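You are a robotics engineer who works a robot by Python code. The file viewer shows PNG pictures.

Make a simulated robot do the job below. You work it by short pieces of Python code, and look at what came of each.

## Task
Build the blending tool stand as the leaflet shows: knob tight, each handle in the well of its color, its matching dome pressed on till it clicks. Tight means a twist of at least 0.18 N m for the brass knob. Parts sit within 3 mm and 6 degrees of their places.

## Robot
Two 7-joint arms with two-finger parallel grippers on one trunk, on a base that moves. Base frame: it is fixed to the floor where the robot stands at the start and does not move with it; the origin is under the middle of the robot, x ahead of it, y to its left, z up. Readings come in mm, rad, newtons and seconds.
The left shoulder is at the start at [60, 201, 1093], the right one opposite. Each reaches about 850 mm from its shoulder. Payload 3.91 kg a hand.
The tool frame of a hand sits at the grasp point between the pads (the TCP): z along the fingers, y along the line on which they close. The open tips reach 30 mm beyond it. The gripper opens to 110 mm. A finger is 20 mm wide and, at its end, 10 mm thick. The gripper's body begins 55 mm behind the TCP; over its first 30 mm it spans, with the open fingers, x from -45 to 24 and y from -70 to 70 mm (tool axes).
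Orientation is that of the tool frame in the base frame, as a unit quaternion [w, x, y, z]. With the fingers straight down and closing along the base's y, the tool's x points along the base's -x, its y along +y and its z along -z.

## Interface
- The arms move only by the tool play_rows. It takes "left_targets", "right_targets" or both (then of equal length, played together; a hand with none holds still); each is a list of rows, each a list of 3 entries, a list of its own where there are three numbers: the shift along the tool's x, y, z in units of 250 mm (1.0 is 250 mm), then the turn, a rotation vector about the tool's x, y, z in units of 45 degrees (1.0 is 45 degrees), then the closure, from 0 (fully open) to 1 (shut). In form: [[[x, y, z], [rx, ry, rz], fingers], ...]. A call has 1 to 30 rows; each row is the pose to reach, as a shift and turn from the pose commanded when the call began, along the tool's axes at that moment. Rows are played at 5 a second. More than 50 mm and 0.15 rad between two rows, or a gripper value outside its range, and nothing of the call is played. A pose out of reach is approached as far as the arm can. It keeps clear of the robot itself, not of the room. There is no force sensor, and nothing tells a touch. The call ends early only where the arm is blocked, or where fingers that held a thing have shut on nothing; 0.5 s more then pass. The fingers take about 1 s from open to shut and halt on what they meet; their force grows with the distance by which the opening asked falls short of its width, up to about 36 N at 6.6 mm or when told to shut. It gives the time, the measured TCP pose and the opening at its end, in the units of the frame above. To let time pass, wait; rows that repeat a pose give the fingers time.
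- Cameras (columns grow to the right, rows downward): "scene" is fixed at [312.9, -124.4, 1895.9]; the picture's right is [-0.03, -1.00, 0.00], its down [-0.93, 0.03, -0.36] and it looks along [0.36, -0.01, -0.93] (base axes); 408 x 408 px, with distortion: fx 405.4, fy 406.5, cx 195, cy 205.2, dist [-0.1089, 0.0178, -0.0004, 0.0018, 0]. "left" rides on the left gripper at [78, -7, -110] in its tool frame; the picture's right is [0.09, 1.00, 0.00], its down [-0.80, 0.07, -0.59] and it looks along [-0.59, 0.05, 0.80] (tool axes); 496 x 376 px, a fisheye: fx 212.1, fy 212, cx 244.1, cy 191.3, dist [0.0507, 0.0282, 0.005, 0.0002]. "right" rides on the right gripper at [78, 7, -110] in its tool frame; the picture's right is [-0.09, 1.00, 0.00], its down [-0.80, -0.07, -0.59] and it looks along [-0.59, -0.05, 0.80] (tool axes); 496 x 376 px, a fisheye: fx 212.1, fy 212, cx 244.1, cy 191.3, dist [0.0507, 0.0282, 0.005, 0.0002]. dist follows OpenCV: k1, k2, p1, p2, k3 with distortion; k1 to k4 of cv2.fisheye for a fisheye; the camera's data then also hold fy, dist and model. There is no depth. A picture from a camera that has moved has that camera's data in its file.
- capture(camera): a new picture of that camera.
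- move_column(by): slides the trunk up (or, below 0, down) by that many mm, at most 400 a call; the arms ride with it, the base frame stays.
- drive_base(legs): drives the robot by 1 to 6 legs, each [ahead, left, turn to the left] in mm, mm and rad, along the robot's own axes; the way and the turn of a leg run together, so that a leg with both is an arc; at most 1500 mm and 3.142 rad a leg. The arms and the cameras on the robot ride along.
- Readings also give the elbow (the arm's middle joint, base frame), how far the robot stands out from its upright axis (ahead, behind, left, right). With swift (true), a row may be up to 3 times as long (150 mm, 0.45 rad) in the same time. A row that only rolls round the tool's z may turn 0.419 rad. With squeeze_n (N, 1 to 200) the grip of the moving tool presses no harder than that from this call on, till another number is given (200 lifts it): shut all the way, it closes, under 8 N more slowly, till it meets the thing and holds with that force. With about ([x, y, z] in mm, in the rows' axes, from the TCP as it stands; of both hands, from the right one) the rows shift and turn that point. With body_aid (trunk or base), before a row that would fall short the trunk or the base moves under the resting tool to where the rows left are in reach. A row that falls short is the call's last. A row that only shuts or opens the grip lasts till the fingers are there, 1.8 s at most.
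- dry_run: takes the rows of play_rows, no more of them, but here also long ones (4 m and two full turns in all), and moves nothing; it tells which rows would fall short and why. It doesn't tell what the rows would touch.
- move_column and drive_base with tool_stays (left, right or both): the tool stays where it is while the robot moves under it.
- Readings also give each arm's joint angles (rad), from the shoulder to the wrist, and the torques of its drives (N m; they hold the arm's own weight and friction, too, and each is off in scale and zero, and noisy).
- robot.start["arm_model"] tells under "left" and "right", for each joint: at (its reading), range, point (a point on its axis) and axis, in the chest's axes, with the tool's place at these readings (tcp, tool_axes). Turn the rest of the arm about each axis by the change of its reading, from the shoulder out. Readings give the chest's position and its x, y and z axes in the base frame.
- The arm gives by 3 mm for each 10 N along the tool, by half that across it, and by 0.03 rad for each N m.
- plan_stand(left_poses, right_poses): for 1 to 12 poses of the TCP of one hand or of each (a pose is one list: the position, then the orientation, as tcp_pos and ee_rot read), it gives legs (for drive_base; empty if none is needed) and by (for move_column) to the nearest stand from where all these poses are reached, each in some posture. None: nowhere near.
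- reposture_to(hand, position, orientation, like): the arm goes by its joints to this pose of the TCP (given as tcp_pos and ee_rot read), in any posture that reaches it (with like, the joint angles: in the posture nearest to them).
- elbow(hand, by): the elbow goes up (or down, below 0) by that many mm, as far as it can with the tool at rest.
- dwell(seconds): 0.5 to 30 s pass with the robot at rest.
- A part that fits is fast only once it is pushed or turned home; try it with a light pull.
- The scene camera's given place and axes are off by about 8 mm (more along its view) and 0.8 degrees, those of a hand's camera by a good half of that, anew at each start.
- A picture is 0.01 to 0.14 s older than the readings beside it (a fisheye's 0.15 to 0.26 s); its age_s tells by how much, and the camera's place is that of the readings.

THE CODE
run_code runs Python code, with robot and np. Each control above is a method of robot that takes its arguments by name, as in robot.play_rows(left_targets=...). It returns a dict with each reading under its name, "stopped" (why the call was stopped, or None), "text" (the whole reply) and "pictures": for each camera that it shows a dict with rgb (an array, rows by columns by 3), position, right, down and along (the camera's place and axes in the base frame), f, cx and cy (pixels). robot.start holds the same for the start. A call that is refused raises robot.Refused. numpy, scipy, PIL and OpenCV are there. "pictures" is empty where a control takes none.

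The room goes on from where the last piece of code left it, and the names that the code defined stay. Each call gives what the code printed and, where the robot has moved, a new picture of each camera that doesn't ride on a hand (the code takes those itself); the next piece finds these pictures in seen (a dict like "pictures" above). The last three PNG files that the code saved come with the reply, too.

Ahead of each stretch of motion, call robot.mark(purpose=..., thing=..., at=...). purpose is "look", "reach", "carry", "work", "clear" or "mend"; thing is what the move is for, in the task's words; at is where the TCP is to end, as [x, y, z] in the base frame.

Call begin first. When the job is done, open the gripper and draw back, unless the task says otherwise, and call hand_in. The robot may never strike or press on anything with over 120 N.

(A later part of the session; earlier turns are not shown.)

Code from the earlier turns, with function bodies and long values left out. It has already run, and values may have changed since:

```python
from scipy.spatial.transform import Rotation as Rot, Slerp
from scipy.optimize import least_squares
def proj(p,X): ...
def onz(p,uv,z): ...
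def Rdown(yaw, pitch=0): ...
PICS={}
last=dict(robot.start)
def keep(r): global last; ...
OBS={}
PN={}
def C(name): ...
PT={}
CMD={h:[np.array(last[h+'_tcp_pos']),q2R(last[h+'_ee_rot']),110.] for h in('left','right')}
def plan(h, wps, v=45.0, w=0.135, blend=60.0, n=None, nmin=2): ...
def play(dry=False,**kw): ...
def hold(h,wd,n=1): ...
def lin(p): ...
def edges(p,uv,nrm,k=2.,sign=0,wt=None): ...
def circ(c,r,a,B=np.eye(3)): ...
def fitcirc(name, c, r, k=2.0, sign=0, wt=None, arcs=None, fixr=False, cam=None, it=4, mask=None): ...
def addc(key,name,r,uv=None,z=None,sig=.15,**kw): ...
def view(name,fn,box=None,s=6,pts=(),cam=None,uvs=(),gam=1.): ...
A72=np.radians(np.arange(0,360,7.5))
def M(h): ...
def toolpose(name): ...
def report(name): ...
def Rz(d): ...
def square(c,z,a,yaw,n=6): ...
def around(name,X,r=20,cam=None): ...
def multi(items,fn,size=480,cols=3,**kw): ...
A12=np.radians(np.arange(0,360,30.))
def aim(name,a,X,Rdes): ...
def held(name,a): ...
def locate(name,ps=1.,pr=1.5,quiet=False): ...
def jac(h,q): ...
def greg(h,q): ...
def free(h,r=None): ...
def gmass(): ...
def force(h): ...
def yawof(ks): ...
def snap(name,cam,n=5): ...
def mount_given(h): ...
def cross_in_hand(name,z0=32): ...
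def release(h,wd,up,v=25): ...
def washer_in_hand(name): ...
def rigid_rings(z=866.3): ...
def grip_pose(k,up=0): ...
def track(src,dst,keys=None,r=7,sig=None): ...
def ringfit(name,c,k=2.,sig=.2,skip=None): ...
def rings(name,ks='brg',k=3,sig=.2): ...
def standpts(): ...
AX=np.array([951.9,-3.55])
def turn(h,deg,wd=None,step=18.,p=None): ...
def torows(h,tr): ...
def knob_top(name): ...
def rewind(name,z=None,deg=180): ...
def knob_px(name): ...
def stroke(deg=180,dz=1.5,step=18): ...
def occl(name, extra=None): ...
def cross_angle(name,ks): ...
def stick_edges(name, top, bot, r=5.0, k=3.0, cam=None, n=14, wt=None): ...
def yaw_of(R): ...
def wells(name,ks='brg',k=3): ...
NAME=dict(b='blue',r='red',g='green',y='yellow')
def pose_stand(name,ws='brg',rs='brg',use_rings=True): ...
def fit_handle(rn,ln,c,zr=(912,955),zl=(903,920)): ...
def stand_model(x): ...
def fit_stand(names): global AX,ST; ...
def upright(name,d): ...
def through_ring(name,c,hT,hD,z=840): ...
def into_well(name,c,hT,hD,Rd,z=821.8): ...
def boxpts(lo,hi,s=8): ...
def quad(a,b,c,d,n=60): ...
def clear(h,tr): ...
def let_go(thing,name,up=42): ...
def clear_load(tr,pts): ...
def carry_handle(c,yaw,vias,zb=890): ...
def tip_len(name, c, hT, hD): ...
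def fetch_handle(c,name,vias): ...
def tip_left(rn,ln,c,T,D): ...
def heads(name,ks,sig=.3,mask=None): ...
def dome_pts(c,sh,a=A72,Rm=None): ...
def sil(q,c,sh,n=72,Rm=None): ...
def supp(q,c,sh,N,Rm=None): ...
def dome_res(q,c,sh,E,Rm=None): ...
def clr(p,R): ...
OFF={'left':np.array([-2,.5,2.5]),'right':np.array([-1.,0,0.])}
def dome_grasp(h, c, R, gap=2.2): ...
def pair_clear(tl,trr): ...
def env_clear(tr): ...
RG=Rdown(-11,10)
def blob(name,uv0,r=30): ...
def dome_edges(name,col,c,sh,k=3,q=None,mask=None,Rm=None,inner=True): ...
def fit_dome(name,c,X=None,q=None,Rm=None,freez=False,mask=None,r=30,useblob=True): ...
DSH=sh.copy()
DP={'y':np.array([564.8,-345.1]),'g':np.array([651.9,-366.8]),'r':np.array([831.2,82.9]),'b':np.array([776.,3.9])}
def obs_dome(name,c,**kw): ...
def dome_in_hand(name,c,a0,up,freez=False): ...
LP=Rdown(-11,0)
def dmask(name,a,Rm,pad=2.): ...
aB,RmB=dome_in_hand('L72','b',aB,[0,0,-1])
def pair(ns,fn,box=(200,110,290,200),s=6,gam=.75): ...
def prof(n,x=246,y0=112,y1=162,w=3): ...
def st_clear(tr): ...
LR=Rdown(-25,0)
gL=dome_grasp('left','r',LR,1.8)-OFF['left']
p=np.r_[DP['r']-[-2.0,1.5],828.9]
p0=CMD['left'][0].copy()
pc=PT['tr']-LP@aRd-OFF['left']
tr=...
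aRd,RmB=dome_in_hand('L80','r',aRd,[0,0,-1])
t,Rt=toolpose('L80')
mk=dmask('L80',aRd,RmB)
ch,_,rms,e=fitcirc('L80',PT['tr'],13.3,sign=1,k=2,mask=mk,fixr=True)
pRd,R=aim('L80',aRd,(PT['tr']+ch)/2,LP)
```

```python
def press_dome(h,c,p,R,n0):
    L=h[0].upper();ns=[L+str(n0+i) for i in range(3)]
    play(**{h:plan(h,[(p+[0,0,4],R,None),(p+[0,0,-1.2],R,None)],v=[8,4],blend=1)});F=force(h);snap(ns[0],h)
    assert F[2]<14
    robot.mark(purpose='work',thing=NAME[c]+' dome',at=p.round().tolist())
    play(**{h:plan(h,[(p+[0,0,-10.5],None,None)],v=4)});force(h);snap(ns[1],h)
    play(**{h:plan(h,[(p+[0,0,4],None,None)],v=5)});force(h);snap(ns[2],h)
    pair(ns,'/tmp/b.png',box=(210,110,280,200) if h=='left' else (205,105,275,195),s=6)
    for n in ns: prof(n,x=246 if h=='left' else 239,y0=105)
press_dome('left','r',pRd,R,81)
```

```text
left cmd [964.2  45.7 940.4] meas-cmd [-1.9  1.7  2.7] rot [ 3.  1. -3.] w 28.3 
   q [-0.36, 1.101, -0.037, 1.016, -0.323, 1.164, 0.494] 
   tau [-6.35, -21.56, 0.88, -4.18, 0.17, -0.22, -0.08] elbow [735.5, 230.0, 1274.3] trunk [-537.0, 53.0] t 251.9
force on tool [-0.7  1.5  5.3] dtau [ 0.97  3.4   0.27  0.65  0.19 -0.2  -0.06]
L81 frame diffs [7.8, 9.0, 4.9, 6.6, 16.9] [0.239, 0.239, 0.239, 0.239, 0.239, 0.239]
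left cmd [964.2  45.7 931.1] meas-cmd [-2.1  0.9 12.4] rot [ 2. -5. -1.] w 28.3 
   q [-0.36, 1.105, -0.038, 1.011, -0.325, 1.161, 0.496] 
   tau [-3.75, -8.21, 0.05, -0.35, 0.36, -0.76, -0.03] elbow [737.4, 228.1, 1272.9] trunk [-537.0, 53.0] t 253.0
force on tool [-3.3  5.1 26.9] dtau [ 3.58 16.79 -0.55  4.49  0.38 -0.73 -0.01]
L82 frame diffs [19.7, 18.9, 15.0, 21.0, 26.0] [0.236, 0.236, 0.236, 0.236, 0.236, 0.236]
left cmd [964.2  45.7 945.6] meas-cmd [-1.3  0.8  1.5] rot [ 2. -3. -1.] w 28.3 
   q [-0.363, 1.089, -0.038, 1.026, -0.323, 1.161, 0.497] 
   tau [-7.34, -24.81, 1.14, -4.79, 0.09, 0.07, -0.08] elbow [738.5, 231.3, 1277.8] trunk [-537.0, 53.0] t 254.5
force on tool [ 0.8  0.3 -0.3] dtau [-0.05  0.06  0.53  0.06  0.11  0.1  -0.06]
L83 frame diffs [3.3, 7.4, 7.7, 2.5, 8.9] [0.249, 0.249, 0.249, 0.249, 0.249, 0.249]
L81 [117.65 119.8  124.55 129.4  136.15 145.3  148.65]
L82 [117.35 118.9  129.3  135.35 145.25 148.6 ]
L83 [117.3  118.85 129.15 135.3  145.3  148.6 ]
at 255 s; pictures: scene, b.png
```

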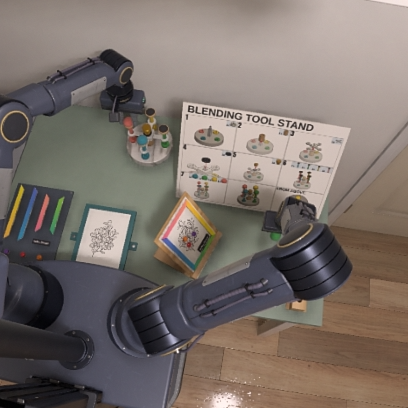

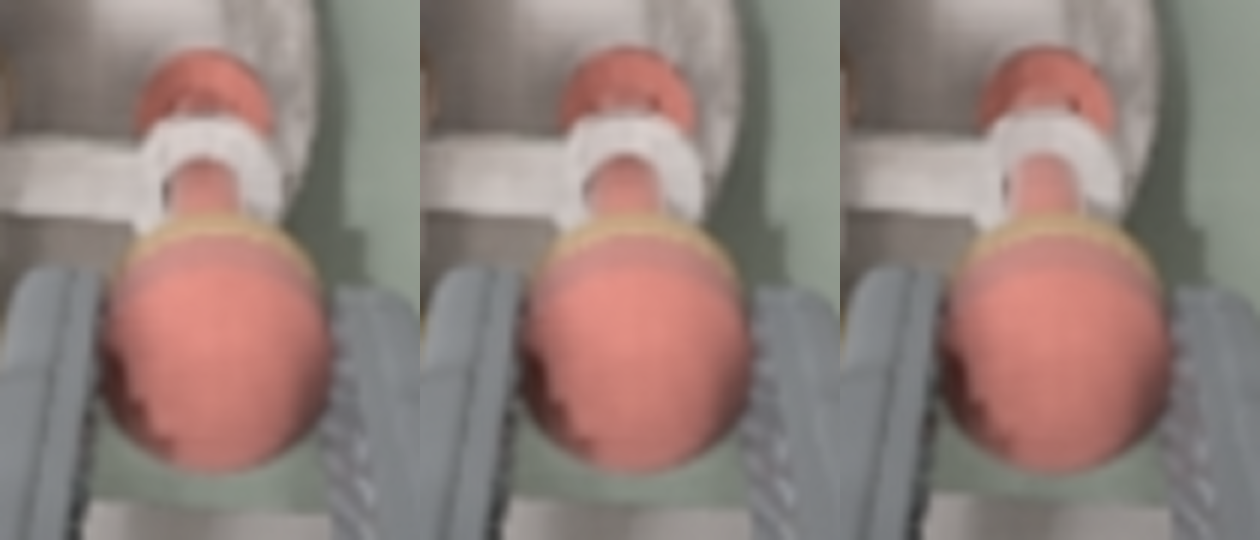

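```python
def rel_motion(n1,n2,c,a,Rm):
    # hand motion between two pictures from tracked stand edges of known height
    q=C(n1);mk=dmask(n1,a,Rm,4);P=[];T=[]
    cs_=[(PT['t'+k]+[0,0,9.3*(k in DOMED)],15 if k in DOMED else 13.3) for k in 'bgyr' if k!=c]+[(np.r_[AX,906],13.5),(np.r_[AX,823.5],73)]+[(PT['w'+k],12.55) for k in 'bgyr']+[(PT['r'+k],12.1) for k in 'bgyr']
    for X,r in cs_: P.append(circ(X,r,A72));T.append(circ(X,r,A72+.01))
    P=np.vstack(P);T=np.vstack(T);uv=proj(q,P);tg=proj(q,T)-uv;n=np.c_[tg[:,1],-tg[:,0]];n/=np.linalg.norm(n,axis=1)[:,None];ok=mk(uv)&(uv[:,0]>6)&(uv[:,1]>6)
    for X,r in cs_[:4]+cs_[-4:]:
        Y=onz(q,uv,X[2]);ok&=~((P[:,2]<X[2]-1)&(np.linalg.norm(Y[:,:2]-X[:2],axis=1)<r+3))
    lin(PICS[n1]);lin(PICS[n2]);e1,o1,g1=edges(PICS[n1],uv,n,2);ok&=o1&(g1>.025)
    t,R=toolpose(n1);mv=lambda x,X:(X-t-x[:3])@Rot.from_rotvec(x[3:]*1e-3).as_matrix()+t
    x=np.r_[PICS[n2]['tcp']-PICS[n1]['tcp'],0,0,0.]*[0,0,1,0,0,0]
    for k in(3,2,1.2,1.2):
        u=e1+proj(q,mv(x,P))-uv;e2,o2,g2=edges(PICS[n2],u,n,k);o=ok&o2
        s=least_squares(lambda y:np.r_[((proj(q,mv(y,P))-uv+e1-e2)*n).sum(1)[o],y[3:]*.02],x,loss='cauchy',f_scale=.15);x=s.x
    H=t+R@(a+Rm@[15*np.sign(Rm[0,0]),0,-6])
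    print(n1,n2,'shift',x[:3].round(2),'turn',x[3:].round(1),'n',o.sum(),'med',np.median(np.abs(s.fun)).round(2),'| a loose head would shift px',(proj(q,mv(x,H))-proj(q,H)).round(2))
DOMED=[]
for n in('L73','L74','L75','L76'): PN[n]=PN['L72']*0
rel_motion('L75','L76','b',aB,RmB);rel_motion('L73','L75','b',aB,RmB)
DOMED=['b']
rel_motion('L82','L83','r',aRd,RmB);rel_motion('L81','L82','r',aRd,RmB)
for n in('L81','L82','L83'):
    a=PICS[n]['rgbf'][140:153,243:250].mean(1);print(n,a[:,1].round().tolist())
```

```text
L75 L76 shift [-1.53  0.85  5.27] turn [-1.5  4.8  0.5] n 124 med 0.09 | a loose head would shift px [[-0.85 -0.73]]
L73 L75 shift [ 0.82 -0.93 -1.36] turn [-3.2 -0.8  6.4] n 136 med 0.12 | a loose head would shift px [[ 1.4  -0.38]]
L82 L83 shift [-0.81  0.6   2.62] turn [-2.8 -0.9 -0.8] n 294 med 0.1 | a loose head would shift px [[-0.58 -0.38]]
L81 L82 shift [ 0.14 -0.2  -0.17] turn [-4. -5.  1.] n 237 med 0.11 | a loose head would shift px [[ 0.43 -0.29]]
L81 [108.0, 110.0, 111.0, 113.0, 116.0, 126.0, 138.0, 144.0, 146.0, 126.0, 117.0, 116.0, 115.0]
L82 [106.0, 110.0, 113.0, 114.0, 118.0, 127.0, 139.0, 144.0, 145.0, 125.0, 116.0, 115.0, 114.0]
L83 [114.0, 115.0, 113.0, 112.0, 112.0, 121.0, 132.0, 137.0, 137.0, 120.0, 111.0, 110.0, 109.0]
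at 255 s; pictures: none, as the robot has not moved
```

```python
play(left=plan('left',[(pRd+[.7,-.1,6.5],None,None)],v=3));force('left');snap('L84','left')
rel_motion('L82','L84','r',aRd,RmB)
for n in('L82','L84'): prof(n,y0=105)
pair(['L82','L83','L84'],'/tmp/b.png',box=(220,112,275,170),s=8)
```

```text
left cmd [964.9  45.6 948.1] meas-cmd [-1.8  1.8  2. ] rot [ 0. -3. -1.] w 28.3 
   q [-0.363, 1.089, -0.037, 1.018, -0.321, 1.171, 0.494] 
   tau [-7.75, -25.04, 0.64, -4.54, -0.01, 0.01, -0.02] elbow [738.5, 231.3, 1277.8] trunk [-537.0, 53.0] t 255.4
force on tool [ 0.5  0.  -0.1] dtau [-0.45 -0.15  0.03  0.33  0.01  0.04 -0.  ]
L84 frame diffs [3.1, 10.6, 8.0, 4.6, 8.1] [0.229, 0.229, 0.229, 0.229, 0.229, 0.229]
L82 L84 shift [-0.1   0.58  5.25] turn [-3.6  0.3  0.3] n 294 med 0.1 | a loose head would shift px [[-0.61 -2.5 ]]
L82 [117.35 118.9  129.3  135.35 145.25 148.6 ]
L84 [115.9  122.4  126.85 133.5  145.35 148.65]
at 255 s; pictures: scene, b.png
```

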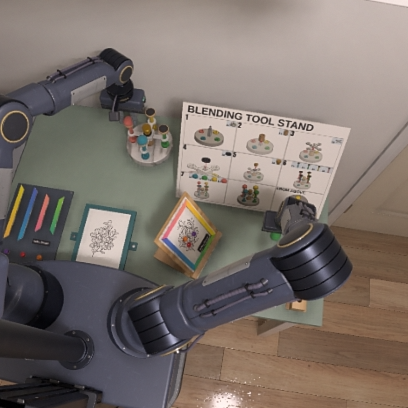

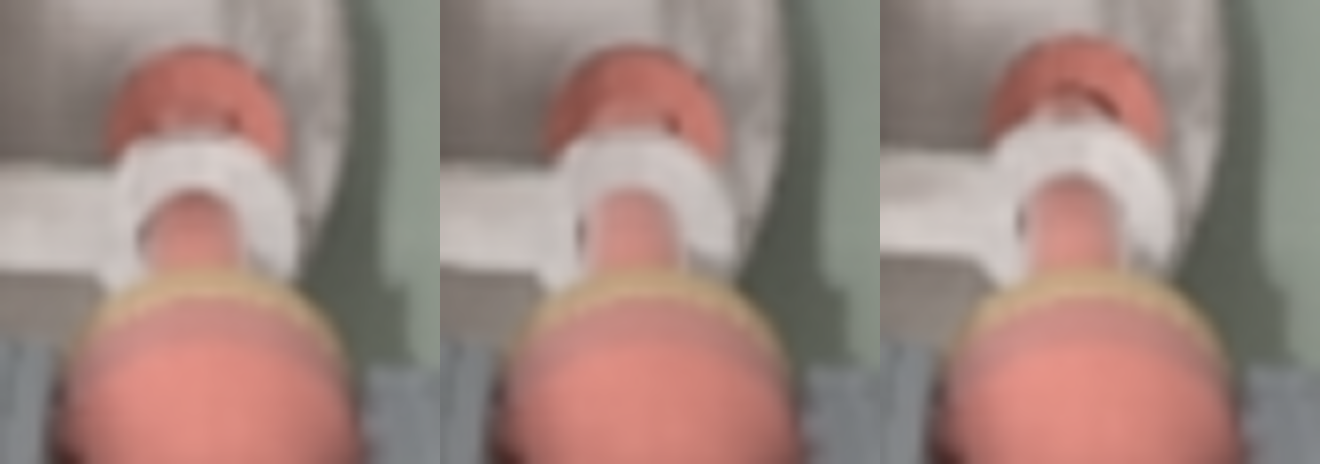

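```python
play(left=plan('left',[(pRd+[.4,0,-.8],None,None)],v=4));force('left')
def campred(h,p,R):
    m=M(h);q=dict(m);q['position']=p+R@m['position']
    for k in('right','down','along'): q[k]=R@np.array(m[k])
    return q
RGp=Rdown(-105,10);pg=PT['tg']-RGp@np.array([0,0,33.]);py_=PT['ty']-RG@np.array([0,0,33.])
for p,yaw in(((845,220,980),15),((860,240,980),25),((880,250,985),35),((845,240,985),0),((900,250,985),10)):
    p=np.array(p,float);R=Rdown(yaw,0);q=campred('left',p,R)
    print(p,yaw,{k:proj(q,PT[k])[0].round().tolist() for k in('tg','ty','tb','tr','wg','wy')},clr(p,R),pair_clear([(p,R,0)],[(pg+[0,0,z],RGp,0) for z in(0,60,110)]+[(py_,RG,0)]))
```

```text
left cmd [964.6  45.7 940.8] meas-cmd [-1.9  0.8  4. ] rot [ 2. -5. -1.] w 28.3 
   q [-0.363, 1.096, -0.04, 1.026, -0.323, 1.154, 0.499] 
   tau [-6.92, -21.51, 0.73, -3.45, 0.14, -0.24, 0.0] elbow [737.1, 231.7, 1276.7] trunk [-537.0, 53.0] t 256.4
force on tool [-0.2  1.5  6. ] dtau [ 0.38  3.4   0.13  1.38  0.16 -0.21  0.02]
[845. 220. 980.] 15 {'tg': [19.0, 160.0], 'ty': [51.0, 202.0], 'tb': [49.0, 143.0], 'tr': [82.0, 193.0], 'wg': [60.0, 134.0], 'wy': [83.0, 171.0]} [249, 275, 186] 83.0
[860. 240. 980.] 25 {'tg': [-9.0, 106.0], 'ty': [18.0, 158.0], 'tb': [26.0, 91.0], 'tr': [53.0, 151.0], 'wg': [41.0, 89.0], 'wy': [59.0, 133.0]} [264, 290, 167] 101.0
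[880. 250. 985.] 35 {'tg': [-18.0, 37.0], 'ty': [1.0, 101.0], 'tb': [27.0, 25.0], 'tr': [42.0, 98.0], 'wg': [40.0, 35.0], 'wy': [50.0, 85.0]} [276, 305, 144] 98.0
[845. 240. 985.] 0 {'tg': [42.0, 202.0], 'ty': [77.0, 233.0], 'tb': [61.0, 182.0], 'tr': [99.0, 219.0], 'wg': [74.0, 172.0], 'wy': [101.0, 200.0]} [269, 294, 206] 99.0
[900. 250. 985.] 10 {'tg': [4.0, 135.0], 'ty': [37.0, 178.0], 'tb': [29.0, 109.0], 'tr': [64.0, 161.0], 'wg': [48.0, 113.0], 'wy': [73.0, 150.0]} [275, 333, 142] 92.0
at 256 s; pictures: scene
```

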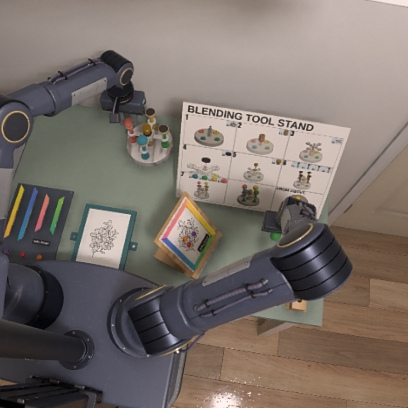

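```python
p0=CMD['left'][0].copy();pe=np.array([850,220,985.])
robot.mark(purpose='clear',thing='red dome',at=pe.tolist())
tr=hold('left',44)+[(p_,R_,44) for p_,R_,_ in plan('left',[(p0+[0,0,50],None,None),(pe,Rdown(0,0),None)],v=[20,40],blend=24)]
print(st_clear(tr[5:]));play(left=tr);DOMED.append('r');keep(robot.dwell(seconds=.5));free('right');snap('L85','left');snap('R85','right')
for c in 'gy': obs_dome('R85',c)
locate('R85',ps=1.5)
view('L85','/tmp/a.png',(0,110,150,260),7,pts=[circ(PT['t'+c],13.3,A12) for c in 'gy'])
```

```text
33
left cmd [850. 220. 985.] meas-cmd [-2.4  0.5  1.2] rot [-2.  2. -6.] w 43.9 
   q [-0.278, 0.52, -0.143, 1.803, -0.346, 0.908, 0.564] 
   tau [-5.22, -14.62, 0.79, -4.28, -0.05, 0.08, -0.02] elbow [644.1, 357.6, 1384.0] trunk [-537.0, 53.0] t 259.6
L85 frame diffs [6.5, 22.4, 19.9, 21.6, 14.4] [0.243, 0.243, 0.243, 0.243, 0.243, 0.243]
R85 frame diffs [23.3, 24.4, 16.3, 17.1, 26.1] [0.23, 0.23, 0.23, 0.23, 0.23, 0.23]
R85 g [ 651.15 -366.2   798.7 ] med 0.24 mean 0.07 73
R85 y [ 564.95 -344.73  798.7 ] med 0.1 mean -0.02 56
loc R85 [-0.5  0.9 -0.7 -0.1 -0.2  0.1] {'dy': [0.1, -0.1], 'dg': [-0.1, 0.1]}
R85 est [ 649.3 -366.   871.4] est-read [-0.6 -1.2  0.7] [-2.  2. -2.] est-cmd [-0.8 -0.2  1.3] [-2. -2.  2.]
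at 260 s; pictures: scene, a.png
```

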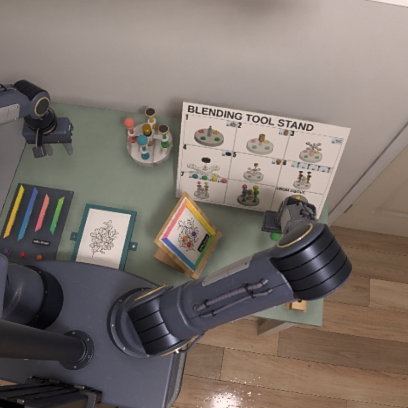

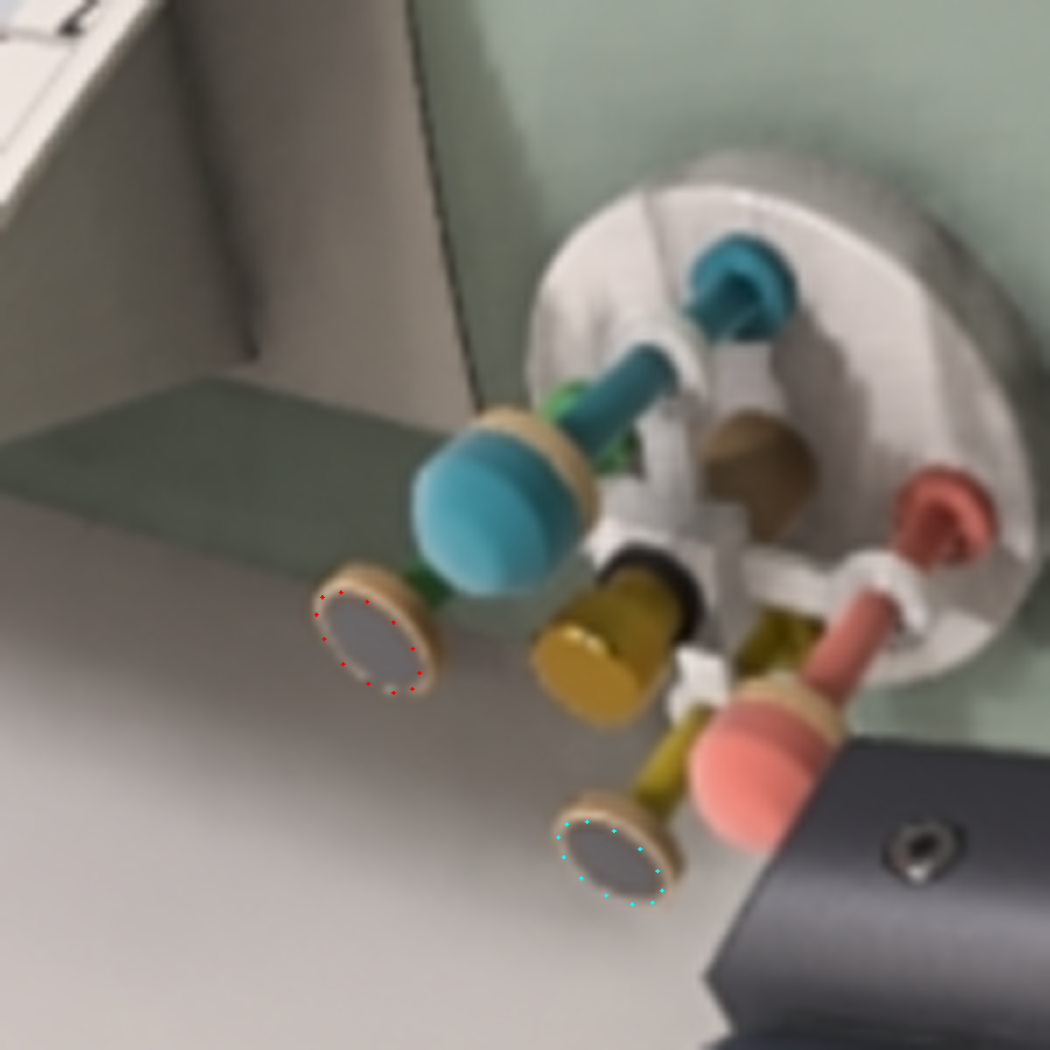

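```python
def grip_dome(c,name,n2):
    t,R=toolpose(name);off=t-PICS[name]['cmd'][0];p=dome_grasp('right',c,RG,1.6)-off;print('target',p.round(1))
    robot.mark(purpose='reach',thing=NAME[c]+' dome',at=p.round().tolist())
    play(right=plan('right',[(p+[0,0,10],None,None),(p,None,40)],v=[20,10],blend=3)+[(p,RG,0)],squeeze_n=30);force('right')
    snap(n2,'right');a0=RG.T@(PT['d'+c]-(p+off));print('a0',a0.round(2));return dome_in_hand(n2,c,a0,RG.T@[0,0,1.])
aG,RmR=grip_dome('g','R85','R86')
obs_dome('R86','y',r=36);OBS['dg']['R86']=(proj(M('right'),aG)[0],.8);locate('R86',ps=1.5)
view('R86','/tmp/a.png',(130,0,350,220),4.5,pts=[dome_pts(aG,DSH,A12,Rm=RmR)],cam=M('right'))
```

```text
target [ 649.5 -366.3  830.8]
right cmd [ 649.5 -366.3  830.8] meas-cmd [-1.3 -1.2  1.4] rot [5. 1. 3.] w 27.9 
   q [0.873, 0.59, 0.159, 1.927, -0.696, 0.335, -0.164] 
   tau [-2.94, -13.07, 2.52, -2.82, 0.19, -0.09, 0.04] elbow [468.0, -317.3, 1308.9] trunk [-537.0, 53.0] t 262.2
force on tool [-0.1  0.2  0. ] dtau [ 0.34  0.2   0.23 -0.36  0.09  0.07 -0.03]
R86 frame diffs [14.0, 7.2, 14.0, 3.1, 15.2] [0.231, 0.231, 0.231, 0.231, 0.231, 0.231]
a0 [ 2.64 -0.   33.46]
R86 g [ 2.02 -0.1  33.57] med 0.27 mean -0.31 46
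R86 y [ 564.91 -345.22  798.7 ] med 0.08 mean -0.0 54
loc R86 [ 0.   0.4 -0.4 -0.   0.3 -0.3] {'dy': [-0.1, -0.0], 'dg': [1.6, 0.1]}
R86 est [ 648.  -367.6  831.5] est-read [-0.2 -0.1 -0.7] [-3.  0.  1.] est-cmd [-1.4 -1.3  0.7] [2. 1. 5.]
at 262 s; pictures: scene, a.png
```

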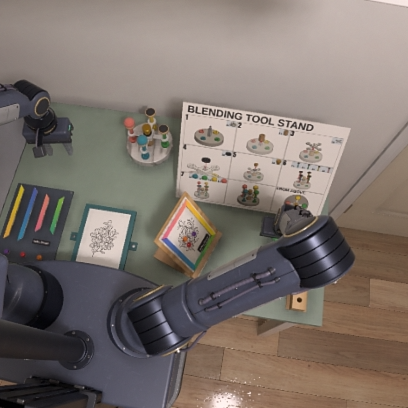

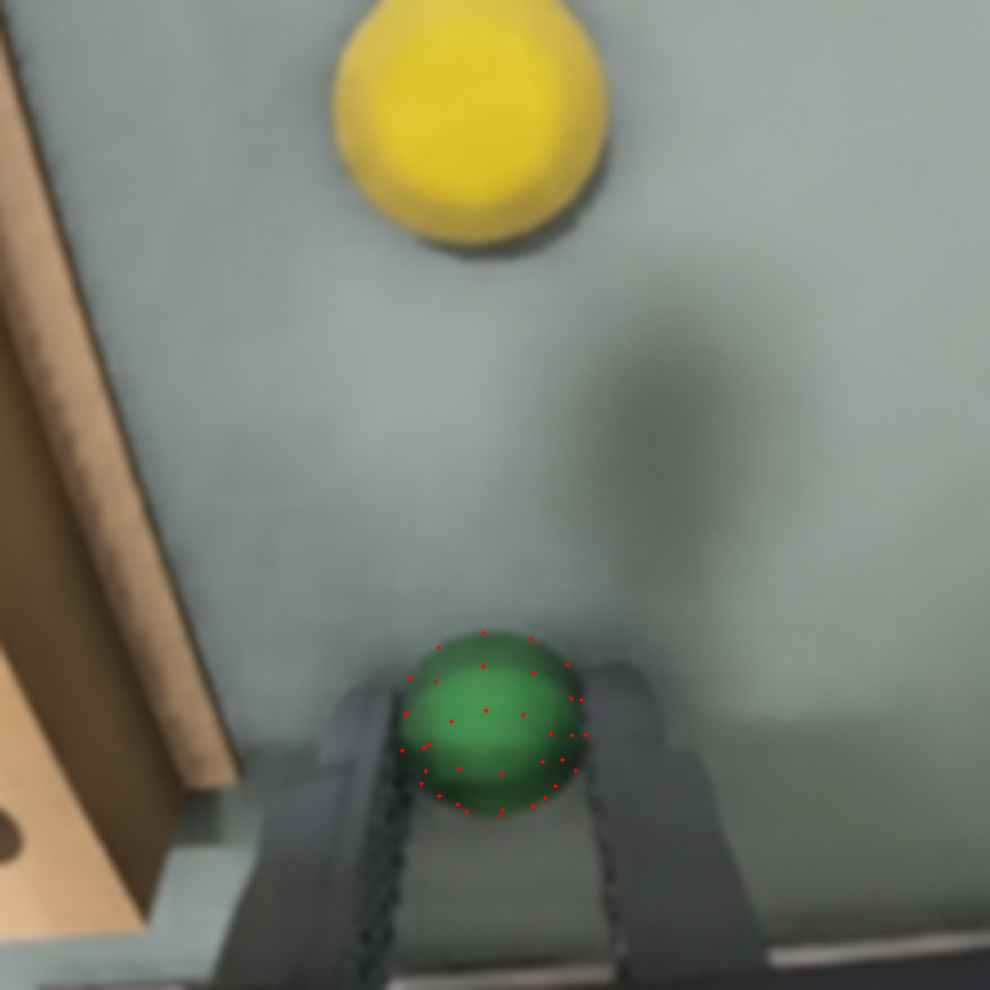

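```python
aG=aG+np.array([.3,0,-.6]);OFF['right']=np.array([-1.3,.5,1.])
def dome_path(c,a,yaw,vias,zt=1035):
    p0=CMD['right'][0].copy();R=Rdown(yaw,10);pc=PT['t'+c]-R@a-OFF['right']
    w=[(p0+[0,0,35],None,None),(np.r_[p0[:2]+[5,10],1030],Rdown(vias[0][3]*.4-11*.6,10),None)]+[(v[:3],Rdown(v[3],10),None) for v in vias]+[(np.r_[pc[:2],zt],R,None),(pc+[0,0,12],R,None)]
    return plan('right',w,blend=[10,80]+[80]*len(vias)+[40],v=[25,45]+[45]*len(vias)+[42,22]),pc
for vias in ([(770,-145,1060,-70),(870,-25,1055,-100)],[(760,-140,1060,-85),(865,-20,1055,-105)],[(755,-140,1060,-50),(860,-15,1055,-90)]):
    tr,pc=dome_path('g',aG,-105,vias);print(len(tr),env_clear(tr),pair_clear(hold('left',44),tr),st_clear(tr[:-3]));play(right=tr,dry=True)
```

```text
22 [30 57 31] 56.0 37
dry 22 every row is in reach
22 [29 49 31] 53.0 38
dry 22 every row is in reach
23 [30 54 31] 49.0 37
dry 23 every row is in reach
at 262 s; pictures: scene
```

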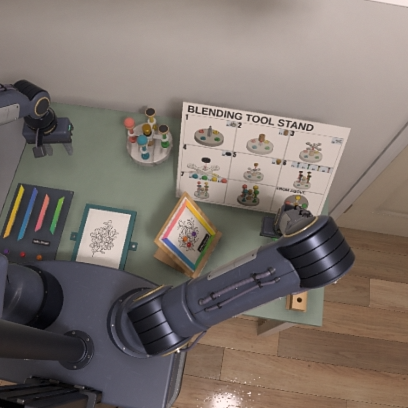

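```python
tr,pc=dome_path('g',aG,-105,[(770,-145,1060,-70),(870,-25,1055,-100)])
robot.mark(purpose='carry',thing='green dome',at=pc.round().tolist())
play(right=tr);keep(robot.dwell(seconds=.5));free('right');snap('R87','right');snap('L87','left')
aG,RmR=dome_in_hand('R87','g',aG,RG.T@[0,0,1.]);t,Rt=toolpose('R87')
view('R87','/tmp/a.png',(110,0,370,210),4.5,pts=[circ(PT['t'+c],13.3,A12) for c in 'gy']+[circ(PT['w'+c],12.5,A12) for c in 'by']+[dome_pts(aG,DSH,A12,Rm=RmR)@Rt.T+t])
view('L87','/tmp/b.png',(0,150,130,260),7,pts=[circ(PT['t'+c],13.3,A12) for c in 'gy']+[dome_pts(aG,DSH,A12,Rm=RmR)@Rt.T+t])
```

```text
right cmd [944.2 -50.6 957.2] meas-cmd [-1.1  1.6 -0.3] rot [-3.  0. -0.] w 27.9 
   q [-0.168, 1.072, 0.297, 1.047, -0.775, 1.351, 2.276] 
   tau [-6.24, -16.98, 3.11, -5.22, 0.04, 0.18, 0.04] elbow [677.5, -131.2, 1260.7] trunk [-537.0, 53.0] t 267.7
R87 frame diffs [12.4, 33.5, 32.0, 21.6, 32.8] [0.224, 0.224, 0.224, 0.224, 0.224, 0.224]
L87 frame diffs [23.8, 7.5, 8.2, 9.9, 2.8] [0.236, 0.236, 0.236, 0.236, 0.236, 0.236]
R87 g [ 2.88 -0.33 32.87] med 0.35 mean -0.37 45
at 268 s; pictures: scene, a.png, b.png
```

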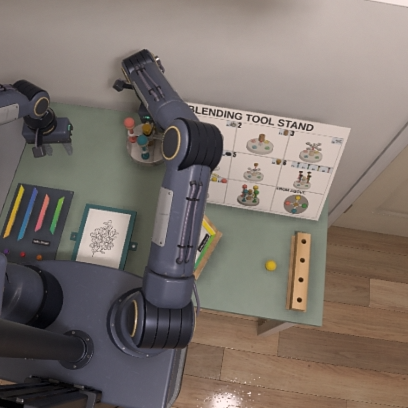

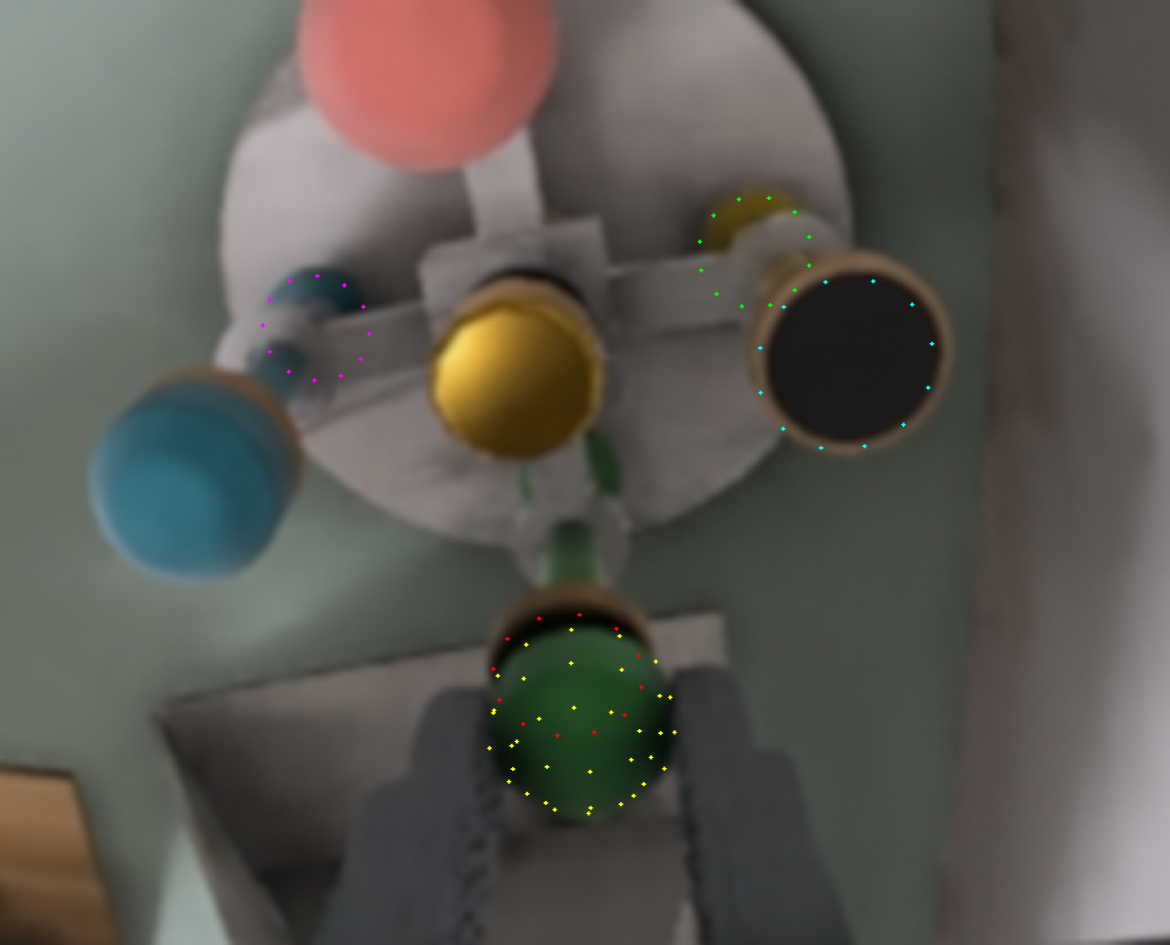

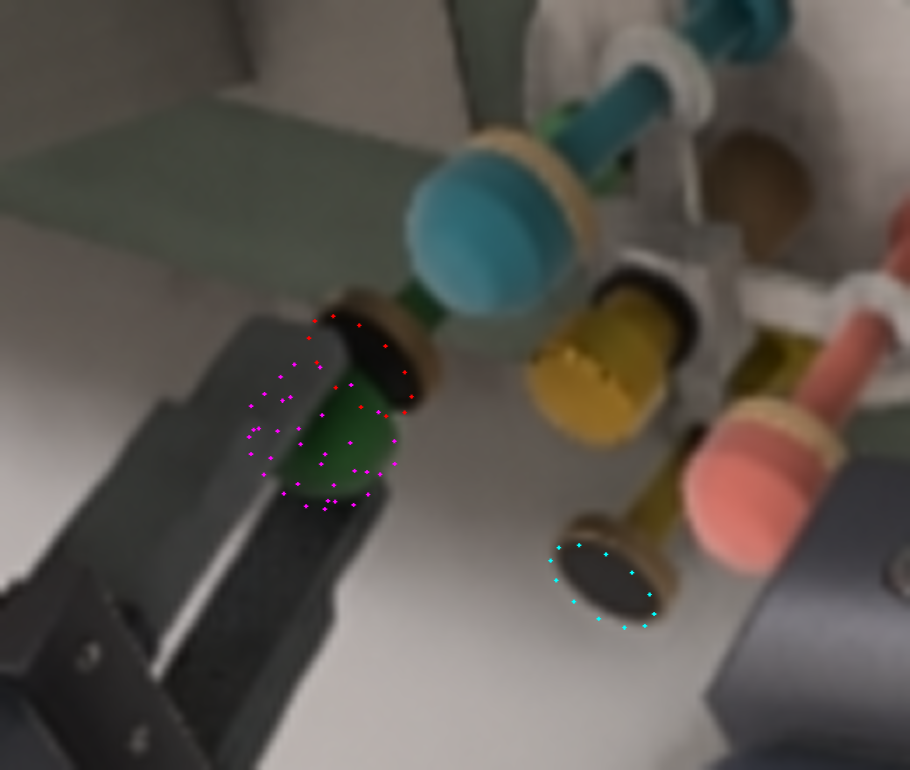

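```python
mk=dmask('R87',aG,RmR)
wells('R87','by');heads('R87','y',mask=mk);locate('R87',quiet=True);heads('R87','y',mask=mk);addc('tg','R87',13.3,sign=1,k=2.5,sig=.3,mask=mk,fixr=True);locate('R87',ps=1.5)
ch,_,rms,e=fitcirc('R87',PT['tg'],13.3,sign=1,k=2,mask=mk,fixr=True);print(ch,rms,len(e))
print('dome bottom',held('R87',aG).round(2),'head',PT['tg'].round(2))
pG,R=aim('R87',aG,(PT['tg']+ch)/2,RGp);print(pG,pG-CMD['right'][0],Rot.from_matrix(R@RGp.T).as_rotvec()*1e3)
t,Rt=toolpose('R87');view('R87','/tmp/a.png',(200,100,280,190),11,gam=.6,pts=[circ(PT['tg'],13.3,A72[::3]),dome_pts(aG,DSH,A12,Rm=RmR)@Rt.T+t])
```

```text
wb R87 [903.4   7.2 829.6] r 12.55 rms 0.29 26
wy R87 [1002.5  -13.   829.6] r 12.55 rms 0.19 29
ty R87 [1002.3  -13.8  913.3] r 13.28 rms 0.08 72
R87 est [945.1 -49.2 957.8] est-read [1.7 0.3 0.5] [-1. -0. -0.] est-cmd [1.  1.5 0.6] [-4. -0. -1.]
ty R87 [1000.8  -14.5  913.3] r 13.16 rms 0.08 72
tg R87 [942.1 -52.  913.3] r 13.3 rms 0.56 28
loc R87 [-0.7  0.5  1.5 -0.2 -0.  -0.5] {'wy': [-0.5, 0.0], 'wb': [0.2, -0.3], 'tg': [0.3, 1.0], 'ty': [-0.1, -0.2]}
R87 est [945.2 -49.2 958.3] est-read [1.8 0.3 1. ] [-1. -0.  0.] est-cmd [1.  1.4 1.1] [-4. -0.  0.]
[942.04  -52.344 913.3  ] 0.5649881914986425 28
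dome bottom [944.12 -51.99 925.44] head [941.9  -53.42 913.3 ]
[942.044 -51.635 945.035] [ -2.145  -1.016 -12.134] [ 3.872  0.169 -0.09 ]
at 268 s; pictures: a.png
```

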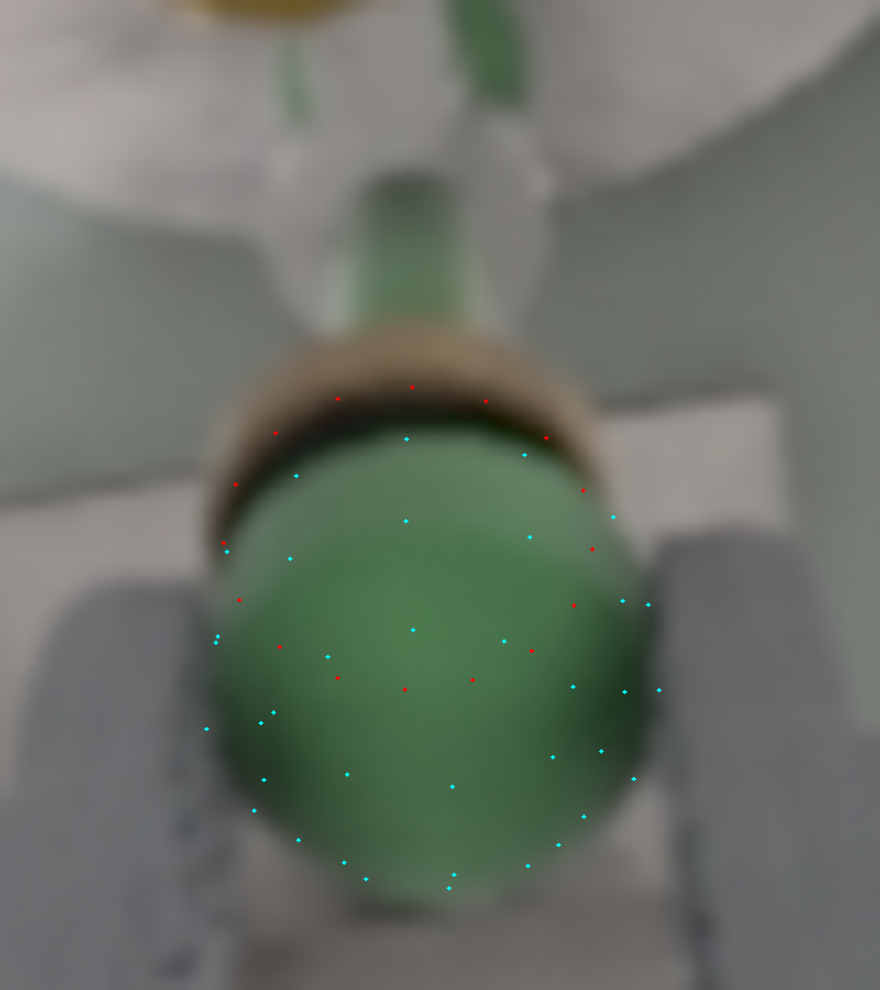

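```python
def press_dome(h,c,p,R,n0):
    L=h[0].upper();ns=[L+str(n0+i) for i in range(3)];ls=['L'+n[1:] for n in ns]
    play(**{h:plan(h,[(p+[0,0,4],R,None),(p+[0,0,-1.],R,None)],v=[8,4],blend=1)});F=force(h);snap(ns[0],h);snap(ls[0],'left')
    assert F[2]<14
    robot.mark(purpose='work',thing=NAME[c]+' dome',at=p.round().tolist())
    play(**{h:plan(h,[(p+[0,0,-9],None,None)],v=4)});force(h);snap(ns[1],h);snap(ls[1],'left')
    play(**{h:plan(h,[(p+[0,0,5],None,None)],v=5)});force(h);snap(ns[2],h);snap(ls[2],'left')
    pair(ns,'/tmp/b.png',box=(205,100,275,190),s=6,gam=.65);pair(ls,'/tmp/a.png',box=around(ls[0],PT['t'+c],22),s=10,gam=.6)
    for n in ns: prof(n,x=239,y0=105)
pG,R=aim('R87',aG,PT['tg']*.75+ch*.25,RGp)
press_dome('right','g',pG,R,88)
rel_motion('R89','R90','g',aG,RmR)
```

```text
right cmd [942.  -51.9 944. ] meas-cmd [-1.7  0.   1.5] rot [ 2. -1. -1.] w 27.9 
   q [-0.154, 1.075, 0.293, 1.07, -0.773, 1.319, 2.279] 
   tau [-6.62, -15.26, 2.73, -4.85, -0.03, -0.01, 0.09] elbow [680.2, -134.6, 1258.2] trunk [-537.0, 53.0] t 269.3
force on tool [-0.6  0.2  2.2] dtau [ 0.26  1.3  -0.44  0.11 -0.   -0.11  0.03]
R88 frame diffs [13.7, 18.9, 31.2, 7.5, 6.1] [0.21, 0.21, 0.21, 0.21, 0.21, 0.21]
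L88 frame diffs [11.4, 5.1, 7.5, 13.8, 26.6] [0.223, 0.223, 0.223, 0.223, 0.223, 0.223]
right cmd [942.  -51.9 936. ] meas-cmd [-0.7  0.3  8.6] rot [ 5.  1. -2.] w 27.9 
   q [-0.152, 1.082, 0.291, 1.059, -0.77, 1.321, 2.274] 
   tau [-3.91, -7.8, 0.51, -1.66, 0.03, -0.8, 0.15] elbow [677.1, -133.9, 1256.0] trunk [-537.0, 53.0] t 270.5
force on tool [-2.8  0.6 18.3] dtau [ 2.99  8.82 -2.64  3.3   0.05 -0.9   0.09]
R89 frame diffs [23.1, 14.2, 10.0, 12.2, 11.6] [0.207, 0.207, 0.207, 0.207, 0.207, 0.207]
L89 frame diffs [2.1, 17.4, 3.8, 20.4, 7.5] [0.219, 0.219, 0.219, 0.219, 0.219, 0.219]
right cmd [942.  -51.9 950. ] meas-cmd [-0.8  0.8  1.7] rot [ 2. -1.  1.] w 27.9 
   q [-0.159, 1.068, 0.29, 1.066, -0.764, 1.328, 2.274] 
   tau [-6.91, -16.97, 3.15, -4.75, -0.05, 0.18, 0.08] elbow [678.2, -130.9, 1259.7] trunk [-537.0, 53.0] t 271.9
force on tool [ 0.6  0.1 -0.4] dtau [-0.05 -0.44  0.    0.25 -0.03  0.08  0.02]
R90 frame diffs [11.2, 7.6, 15.1, 4.3, 5.0] [0.236, 0.236, 0.236, 0.236, 0.236, 0.236]
L90 frame diffs [26.9, 16.9, 30.0, 20.4, 27.1] [0.249, 0.249, 0.249, 0.249, 0.249, 0.249]
R88 [117.75 133.5  138.3  139.95]
R89 [119.   135.05]
R90 [116.4  134.95]
R89 R90 shift [-0.1  -0.19  5.16] turn [-1.8  1.1 -0.3] n 147 med 0.12 | a loose head would shift px [[ 0.1  -3.87]]
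at 272 s; pictures: scene, b.png, a.png
```

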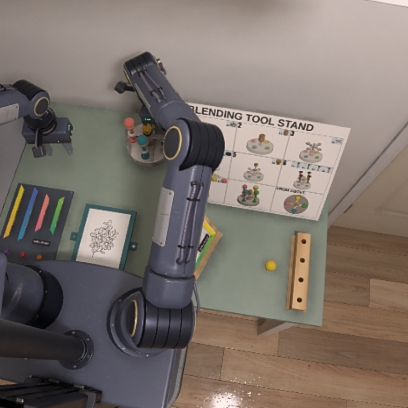

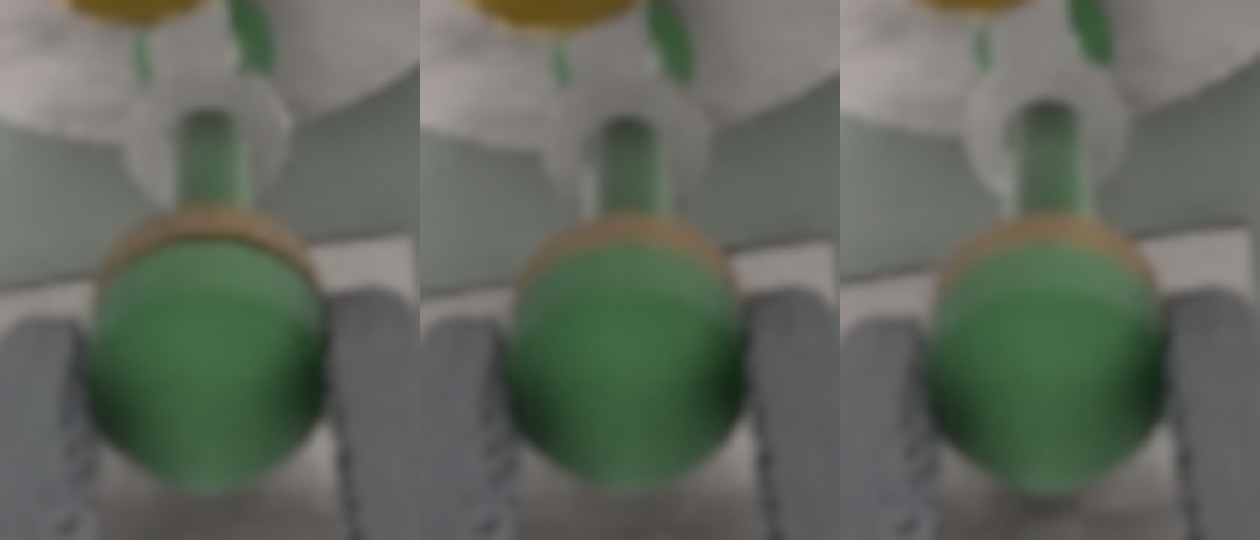

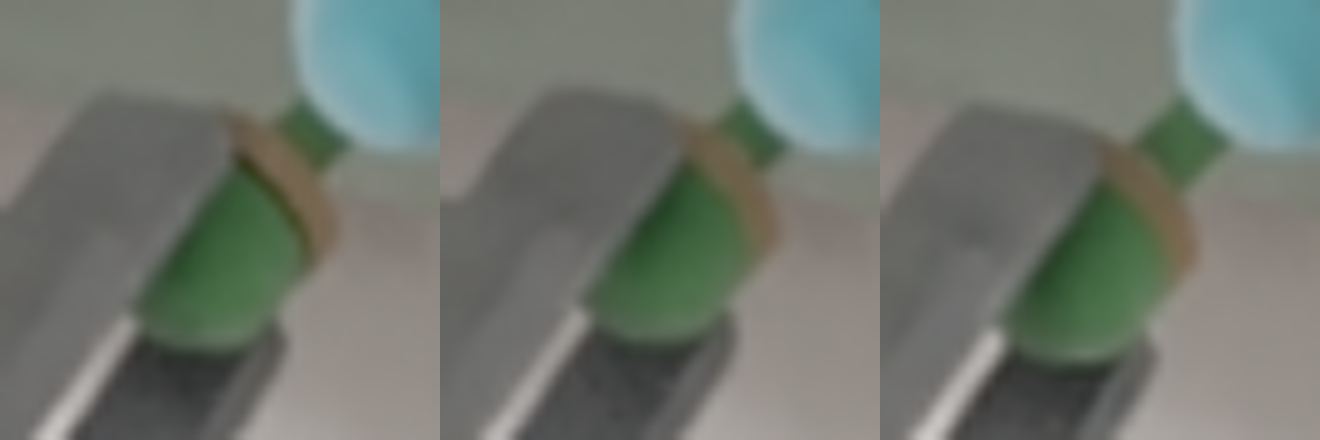

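```python
play(right=plan('right',[(pG+[0,0,-1.],None,None)],v=4));force('right')
robot.mark(purpose='clear',thing='green dome',at=(CMD['right'][0]+[0,0,35]).round().tolist())
play(right=release('right',44,[0,0,35],v=20));DOMED.append('g');snap('R91','right');snap('L91','left')
p0=CMD['right'][0].copy();gY=dome_grasp('right','y',RG,1.6)-[-1.,-.6,1]
tr=plan('right',[(np.r_[p0[:2],1035],None,None),((870,-25,1055),Rdown(-100,10),None),((770,-145,1060),Rdown(-70,10),None),(np.r_[gY[:2]+[15,5],1055],Rdown(-20,10),None),(gY+[0,0,90],RG,None),(gY+[0,0,38],RG,None)],blend=[40,80,80,70,20],v=[40,45,45,45,42,28])
print(len(tr),env_clear(tr),pair_clear(hold('left',44),tr),st_clear(tr[2:]));assert env_clear(tr).min()>25 and st_clear(tr[2:])>20
play(right=tr,dry=True)
robot.mark(purpose='reach',thing='yellow dome',at=gY.round().tolist())
play(right=tr);keep(robot.dwell(seconds=.5));free('right');snap('R92','right');snap('L92','left')
obs_dome('R92','y');locate('R92',ps=1.5)
view('R92','/tmp/a.png',(100,0,400,220),3.5,pts=[dome_pts(PT['dy'],DSH,A12)]);view('L92','/tmp/b.png',(0,110,150,260),6)
```

```text
right cmd [942.  -51.9 944. ] meas-cmd [-1.5 -0.3  2. ] rot [5. 1. 1.] w 27.9 
   q [-0.155, 1.077, 0.286, 1.068, -0.764, 1.318, 2.274] 
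   tau [-6.82, -15.49, 2.53, -4.98, -0.22, -0.01, 0.12] elbow [677.9, -132.0, 1258.9] trunk [-537.0, 53.0] t 273.0
force on tool [-0.9  0.6  1.8] dtau [ 0.06  1.08 -0.61 -0.02 -0.2  -0.11  0.06]
right cmd [942.  -51.9 979. ] meas-cmd [-0.4  0.4 -0. ] rot [5. 1. 1.] w 44.2 
   q [-0.176, 1.033, 0.29, 1.04, -0.74, 1.382, 2.248] 
   tau [-6.44, -16.42, 3.03, -5.37, -0.02, 0.18, 0.04] elbow [671.2, -130.8, 1272.7] trunk [-537.0, 53.0] t 274.8
R91 frame diffs [20.1, 2.5, 5.0, 31.8, 22.8] [0.228, 0.228, 0.228, 0.228, 0.228, 0.228]
L91 frame diffs [20.6, 22.7, 16.9, 16.4, 6.3] [0.241, 0.241, 0.241, 0.241, 0.241, 0.241]
21 [28 58 33] 60.0 81
dry 21 every row is in reach
right cmd [ 562.7 -344.1  869.1] meas-cmd [0.7 0.1 2.3] rot [-1.  2.  1.] w 44.2 
   q [0.84, 0.347, -0.073, 2.176, -0.202, 0.239, -0.749] 
   tau [-2.68, -10.07, 0.89, -2.56, 0.05, -0.1, 0.12] elbow [432.7, -265.4, 1358.1] trunk [-537.0, 53.0] t 280.0
R92 frame diffs [12.4, 18.0, 10.2, 22.2, 14.0] [0.222, 0.222, 0.222, 0.222, 0.222, 0.222]
L92 frame diffs [6.0, 10.1, 4.9, 15.7, 4.2] [0.234, 0.234, 0.234, 0.234, 0.234, 0.234]
R92 y [ 563.2  -346.06  798.7 ] med 0.19 mean 0.03 69
loc R92 [ 1.1  1.1  0.3 -0.2  0.2  0.1] {'dy': [0.0, 0.0]}
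R92 est [ 562.7 -344.   869.6] est-read [-0.6  0.1 -1.7] [-1. -2. -0.] est-cmd [-0.1  0.   0.5] [-2. -0.  1.]
at 281 s; pictures: scene, a.png, b.png
```

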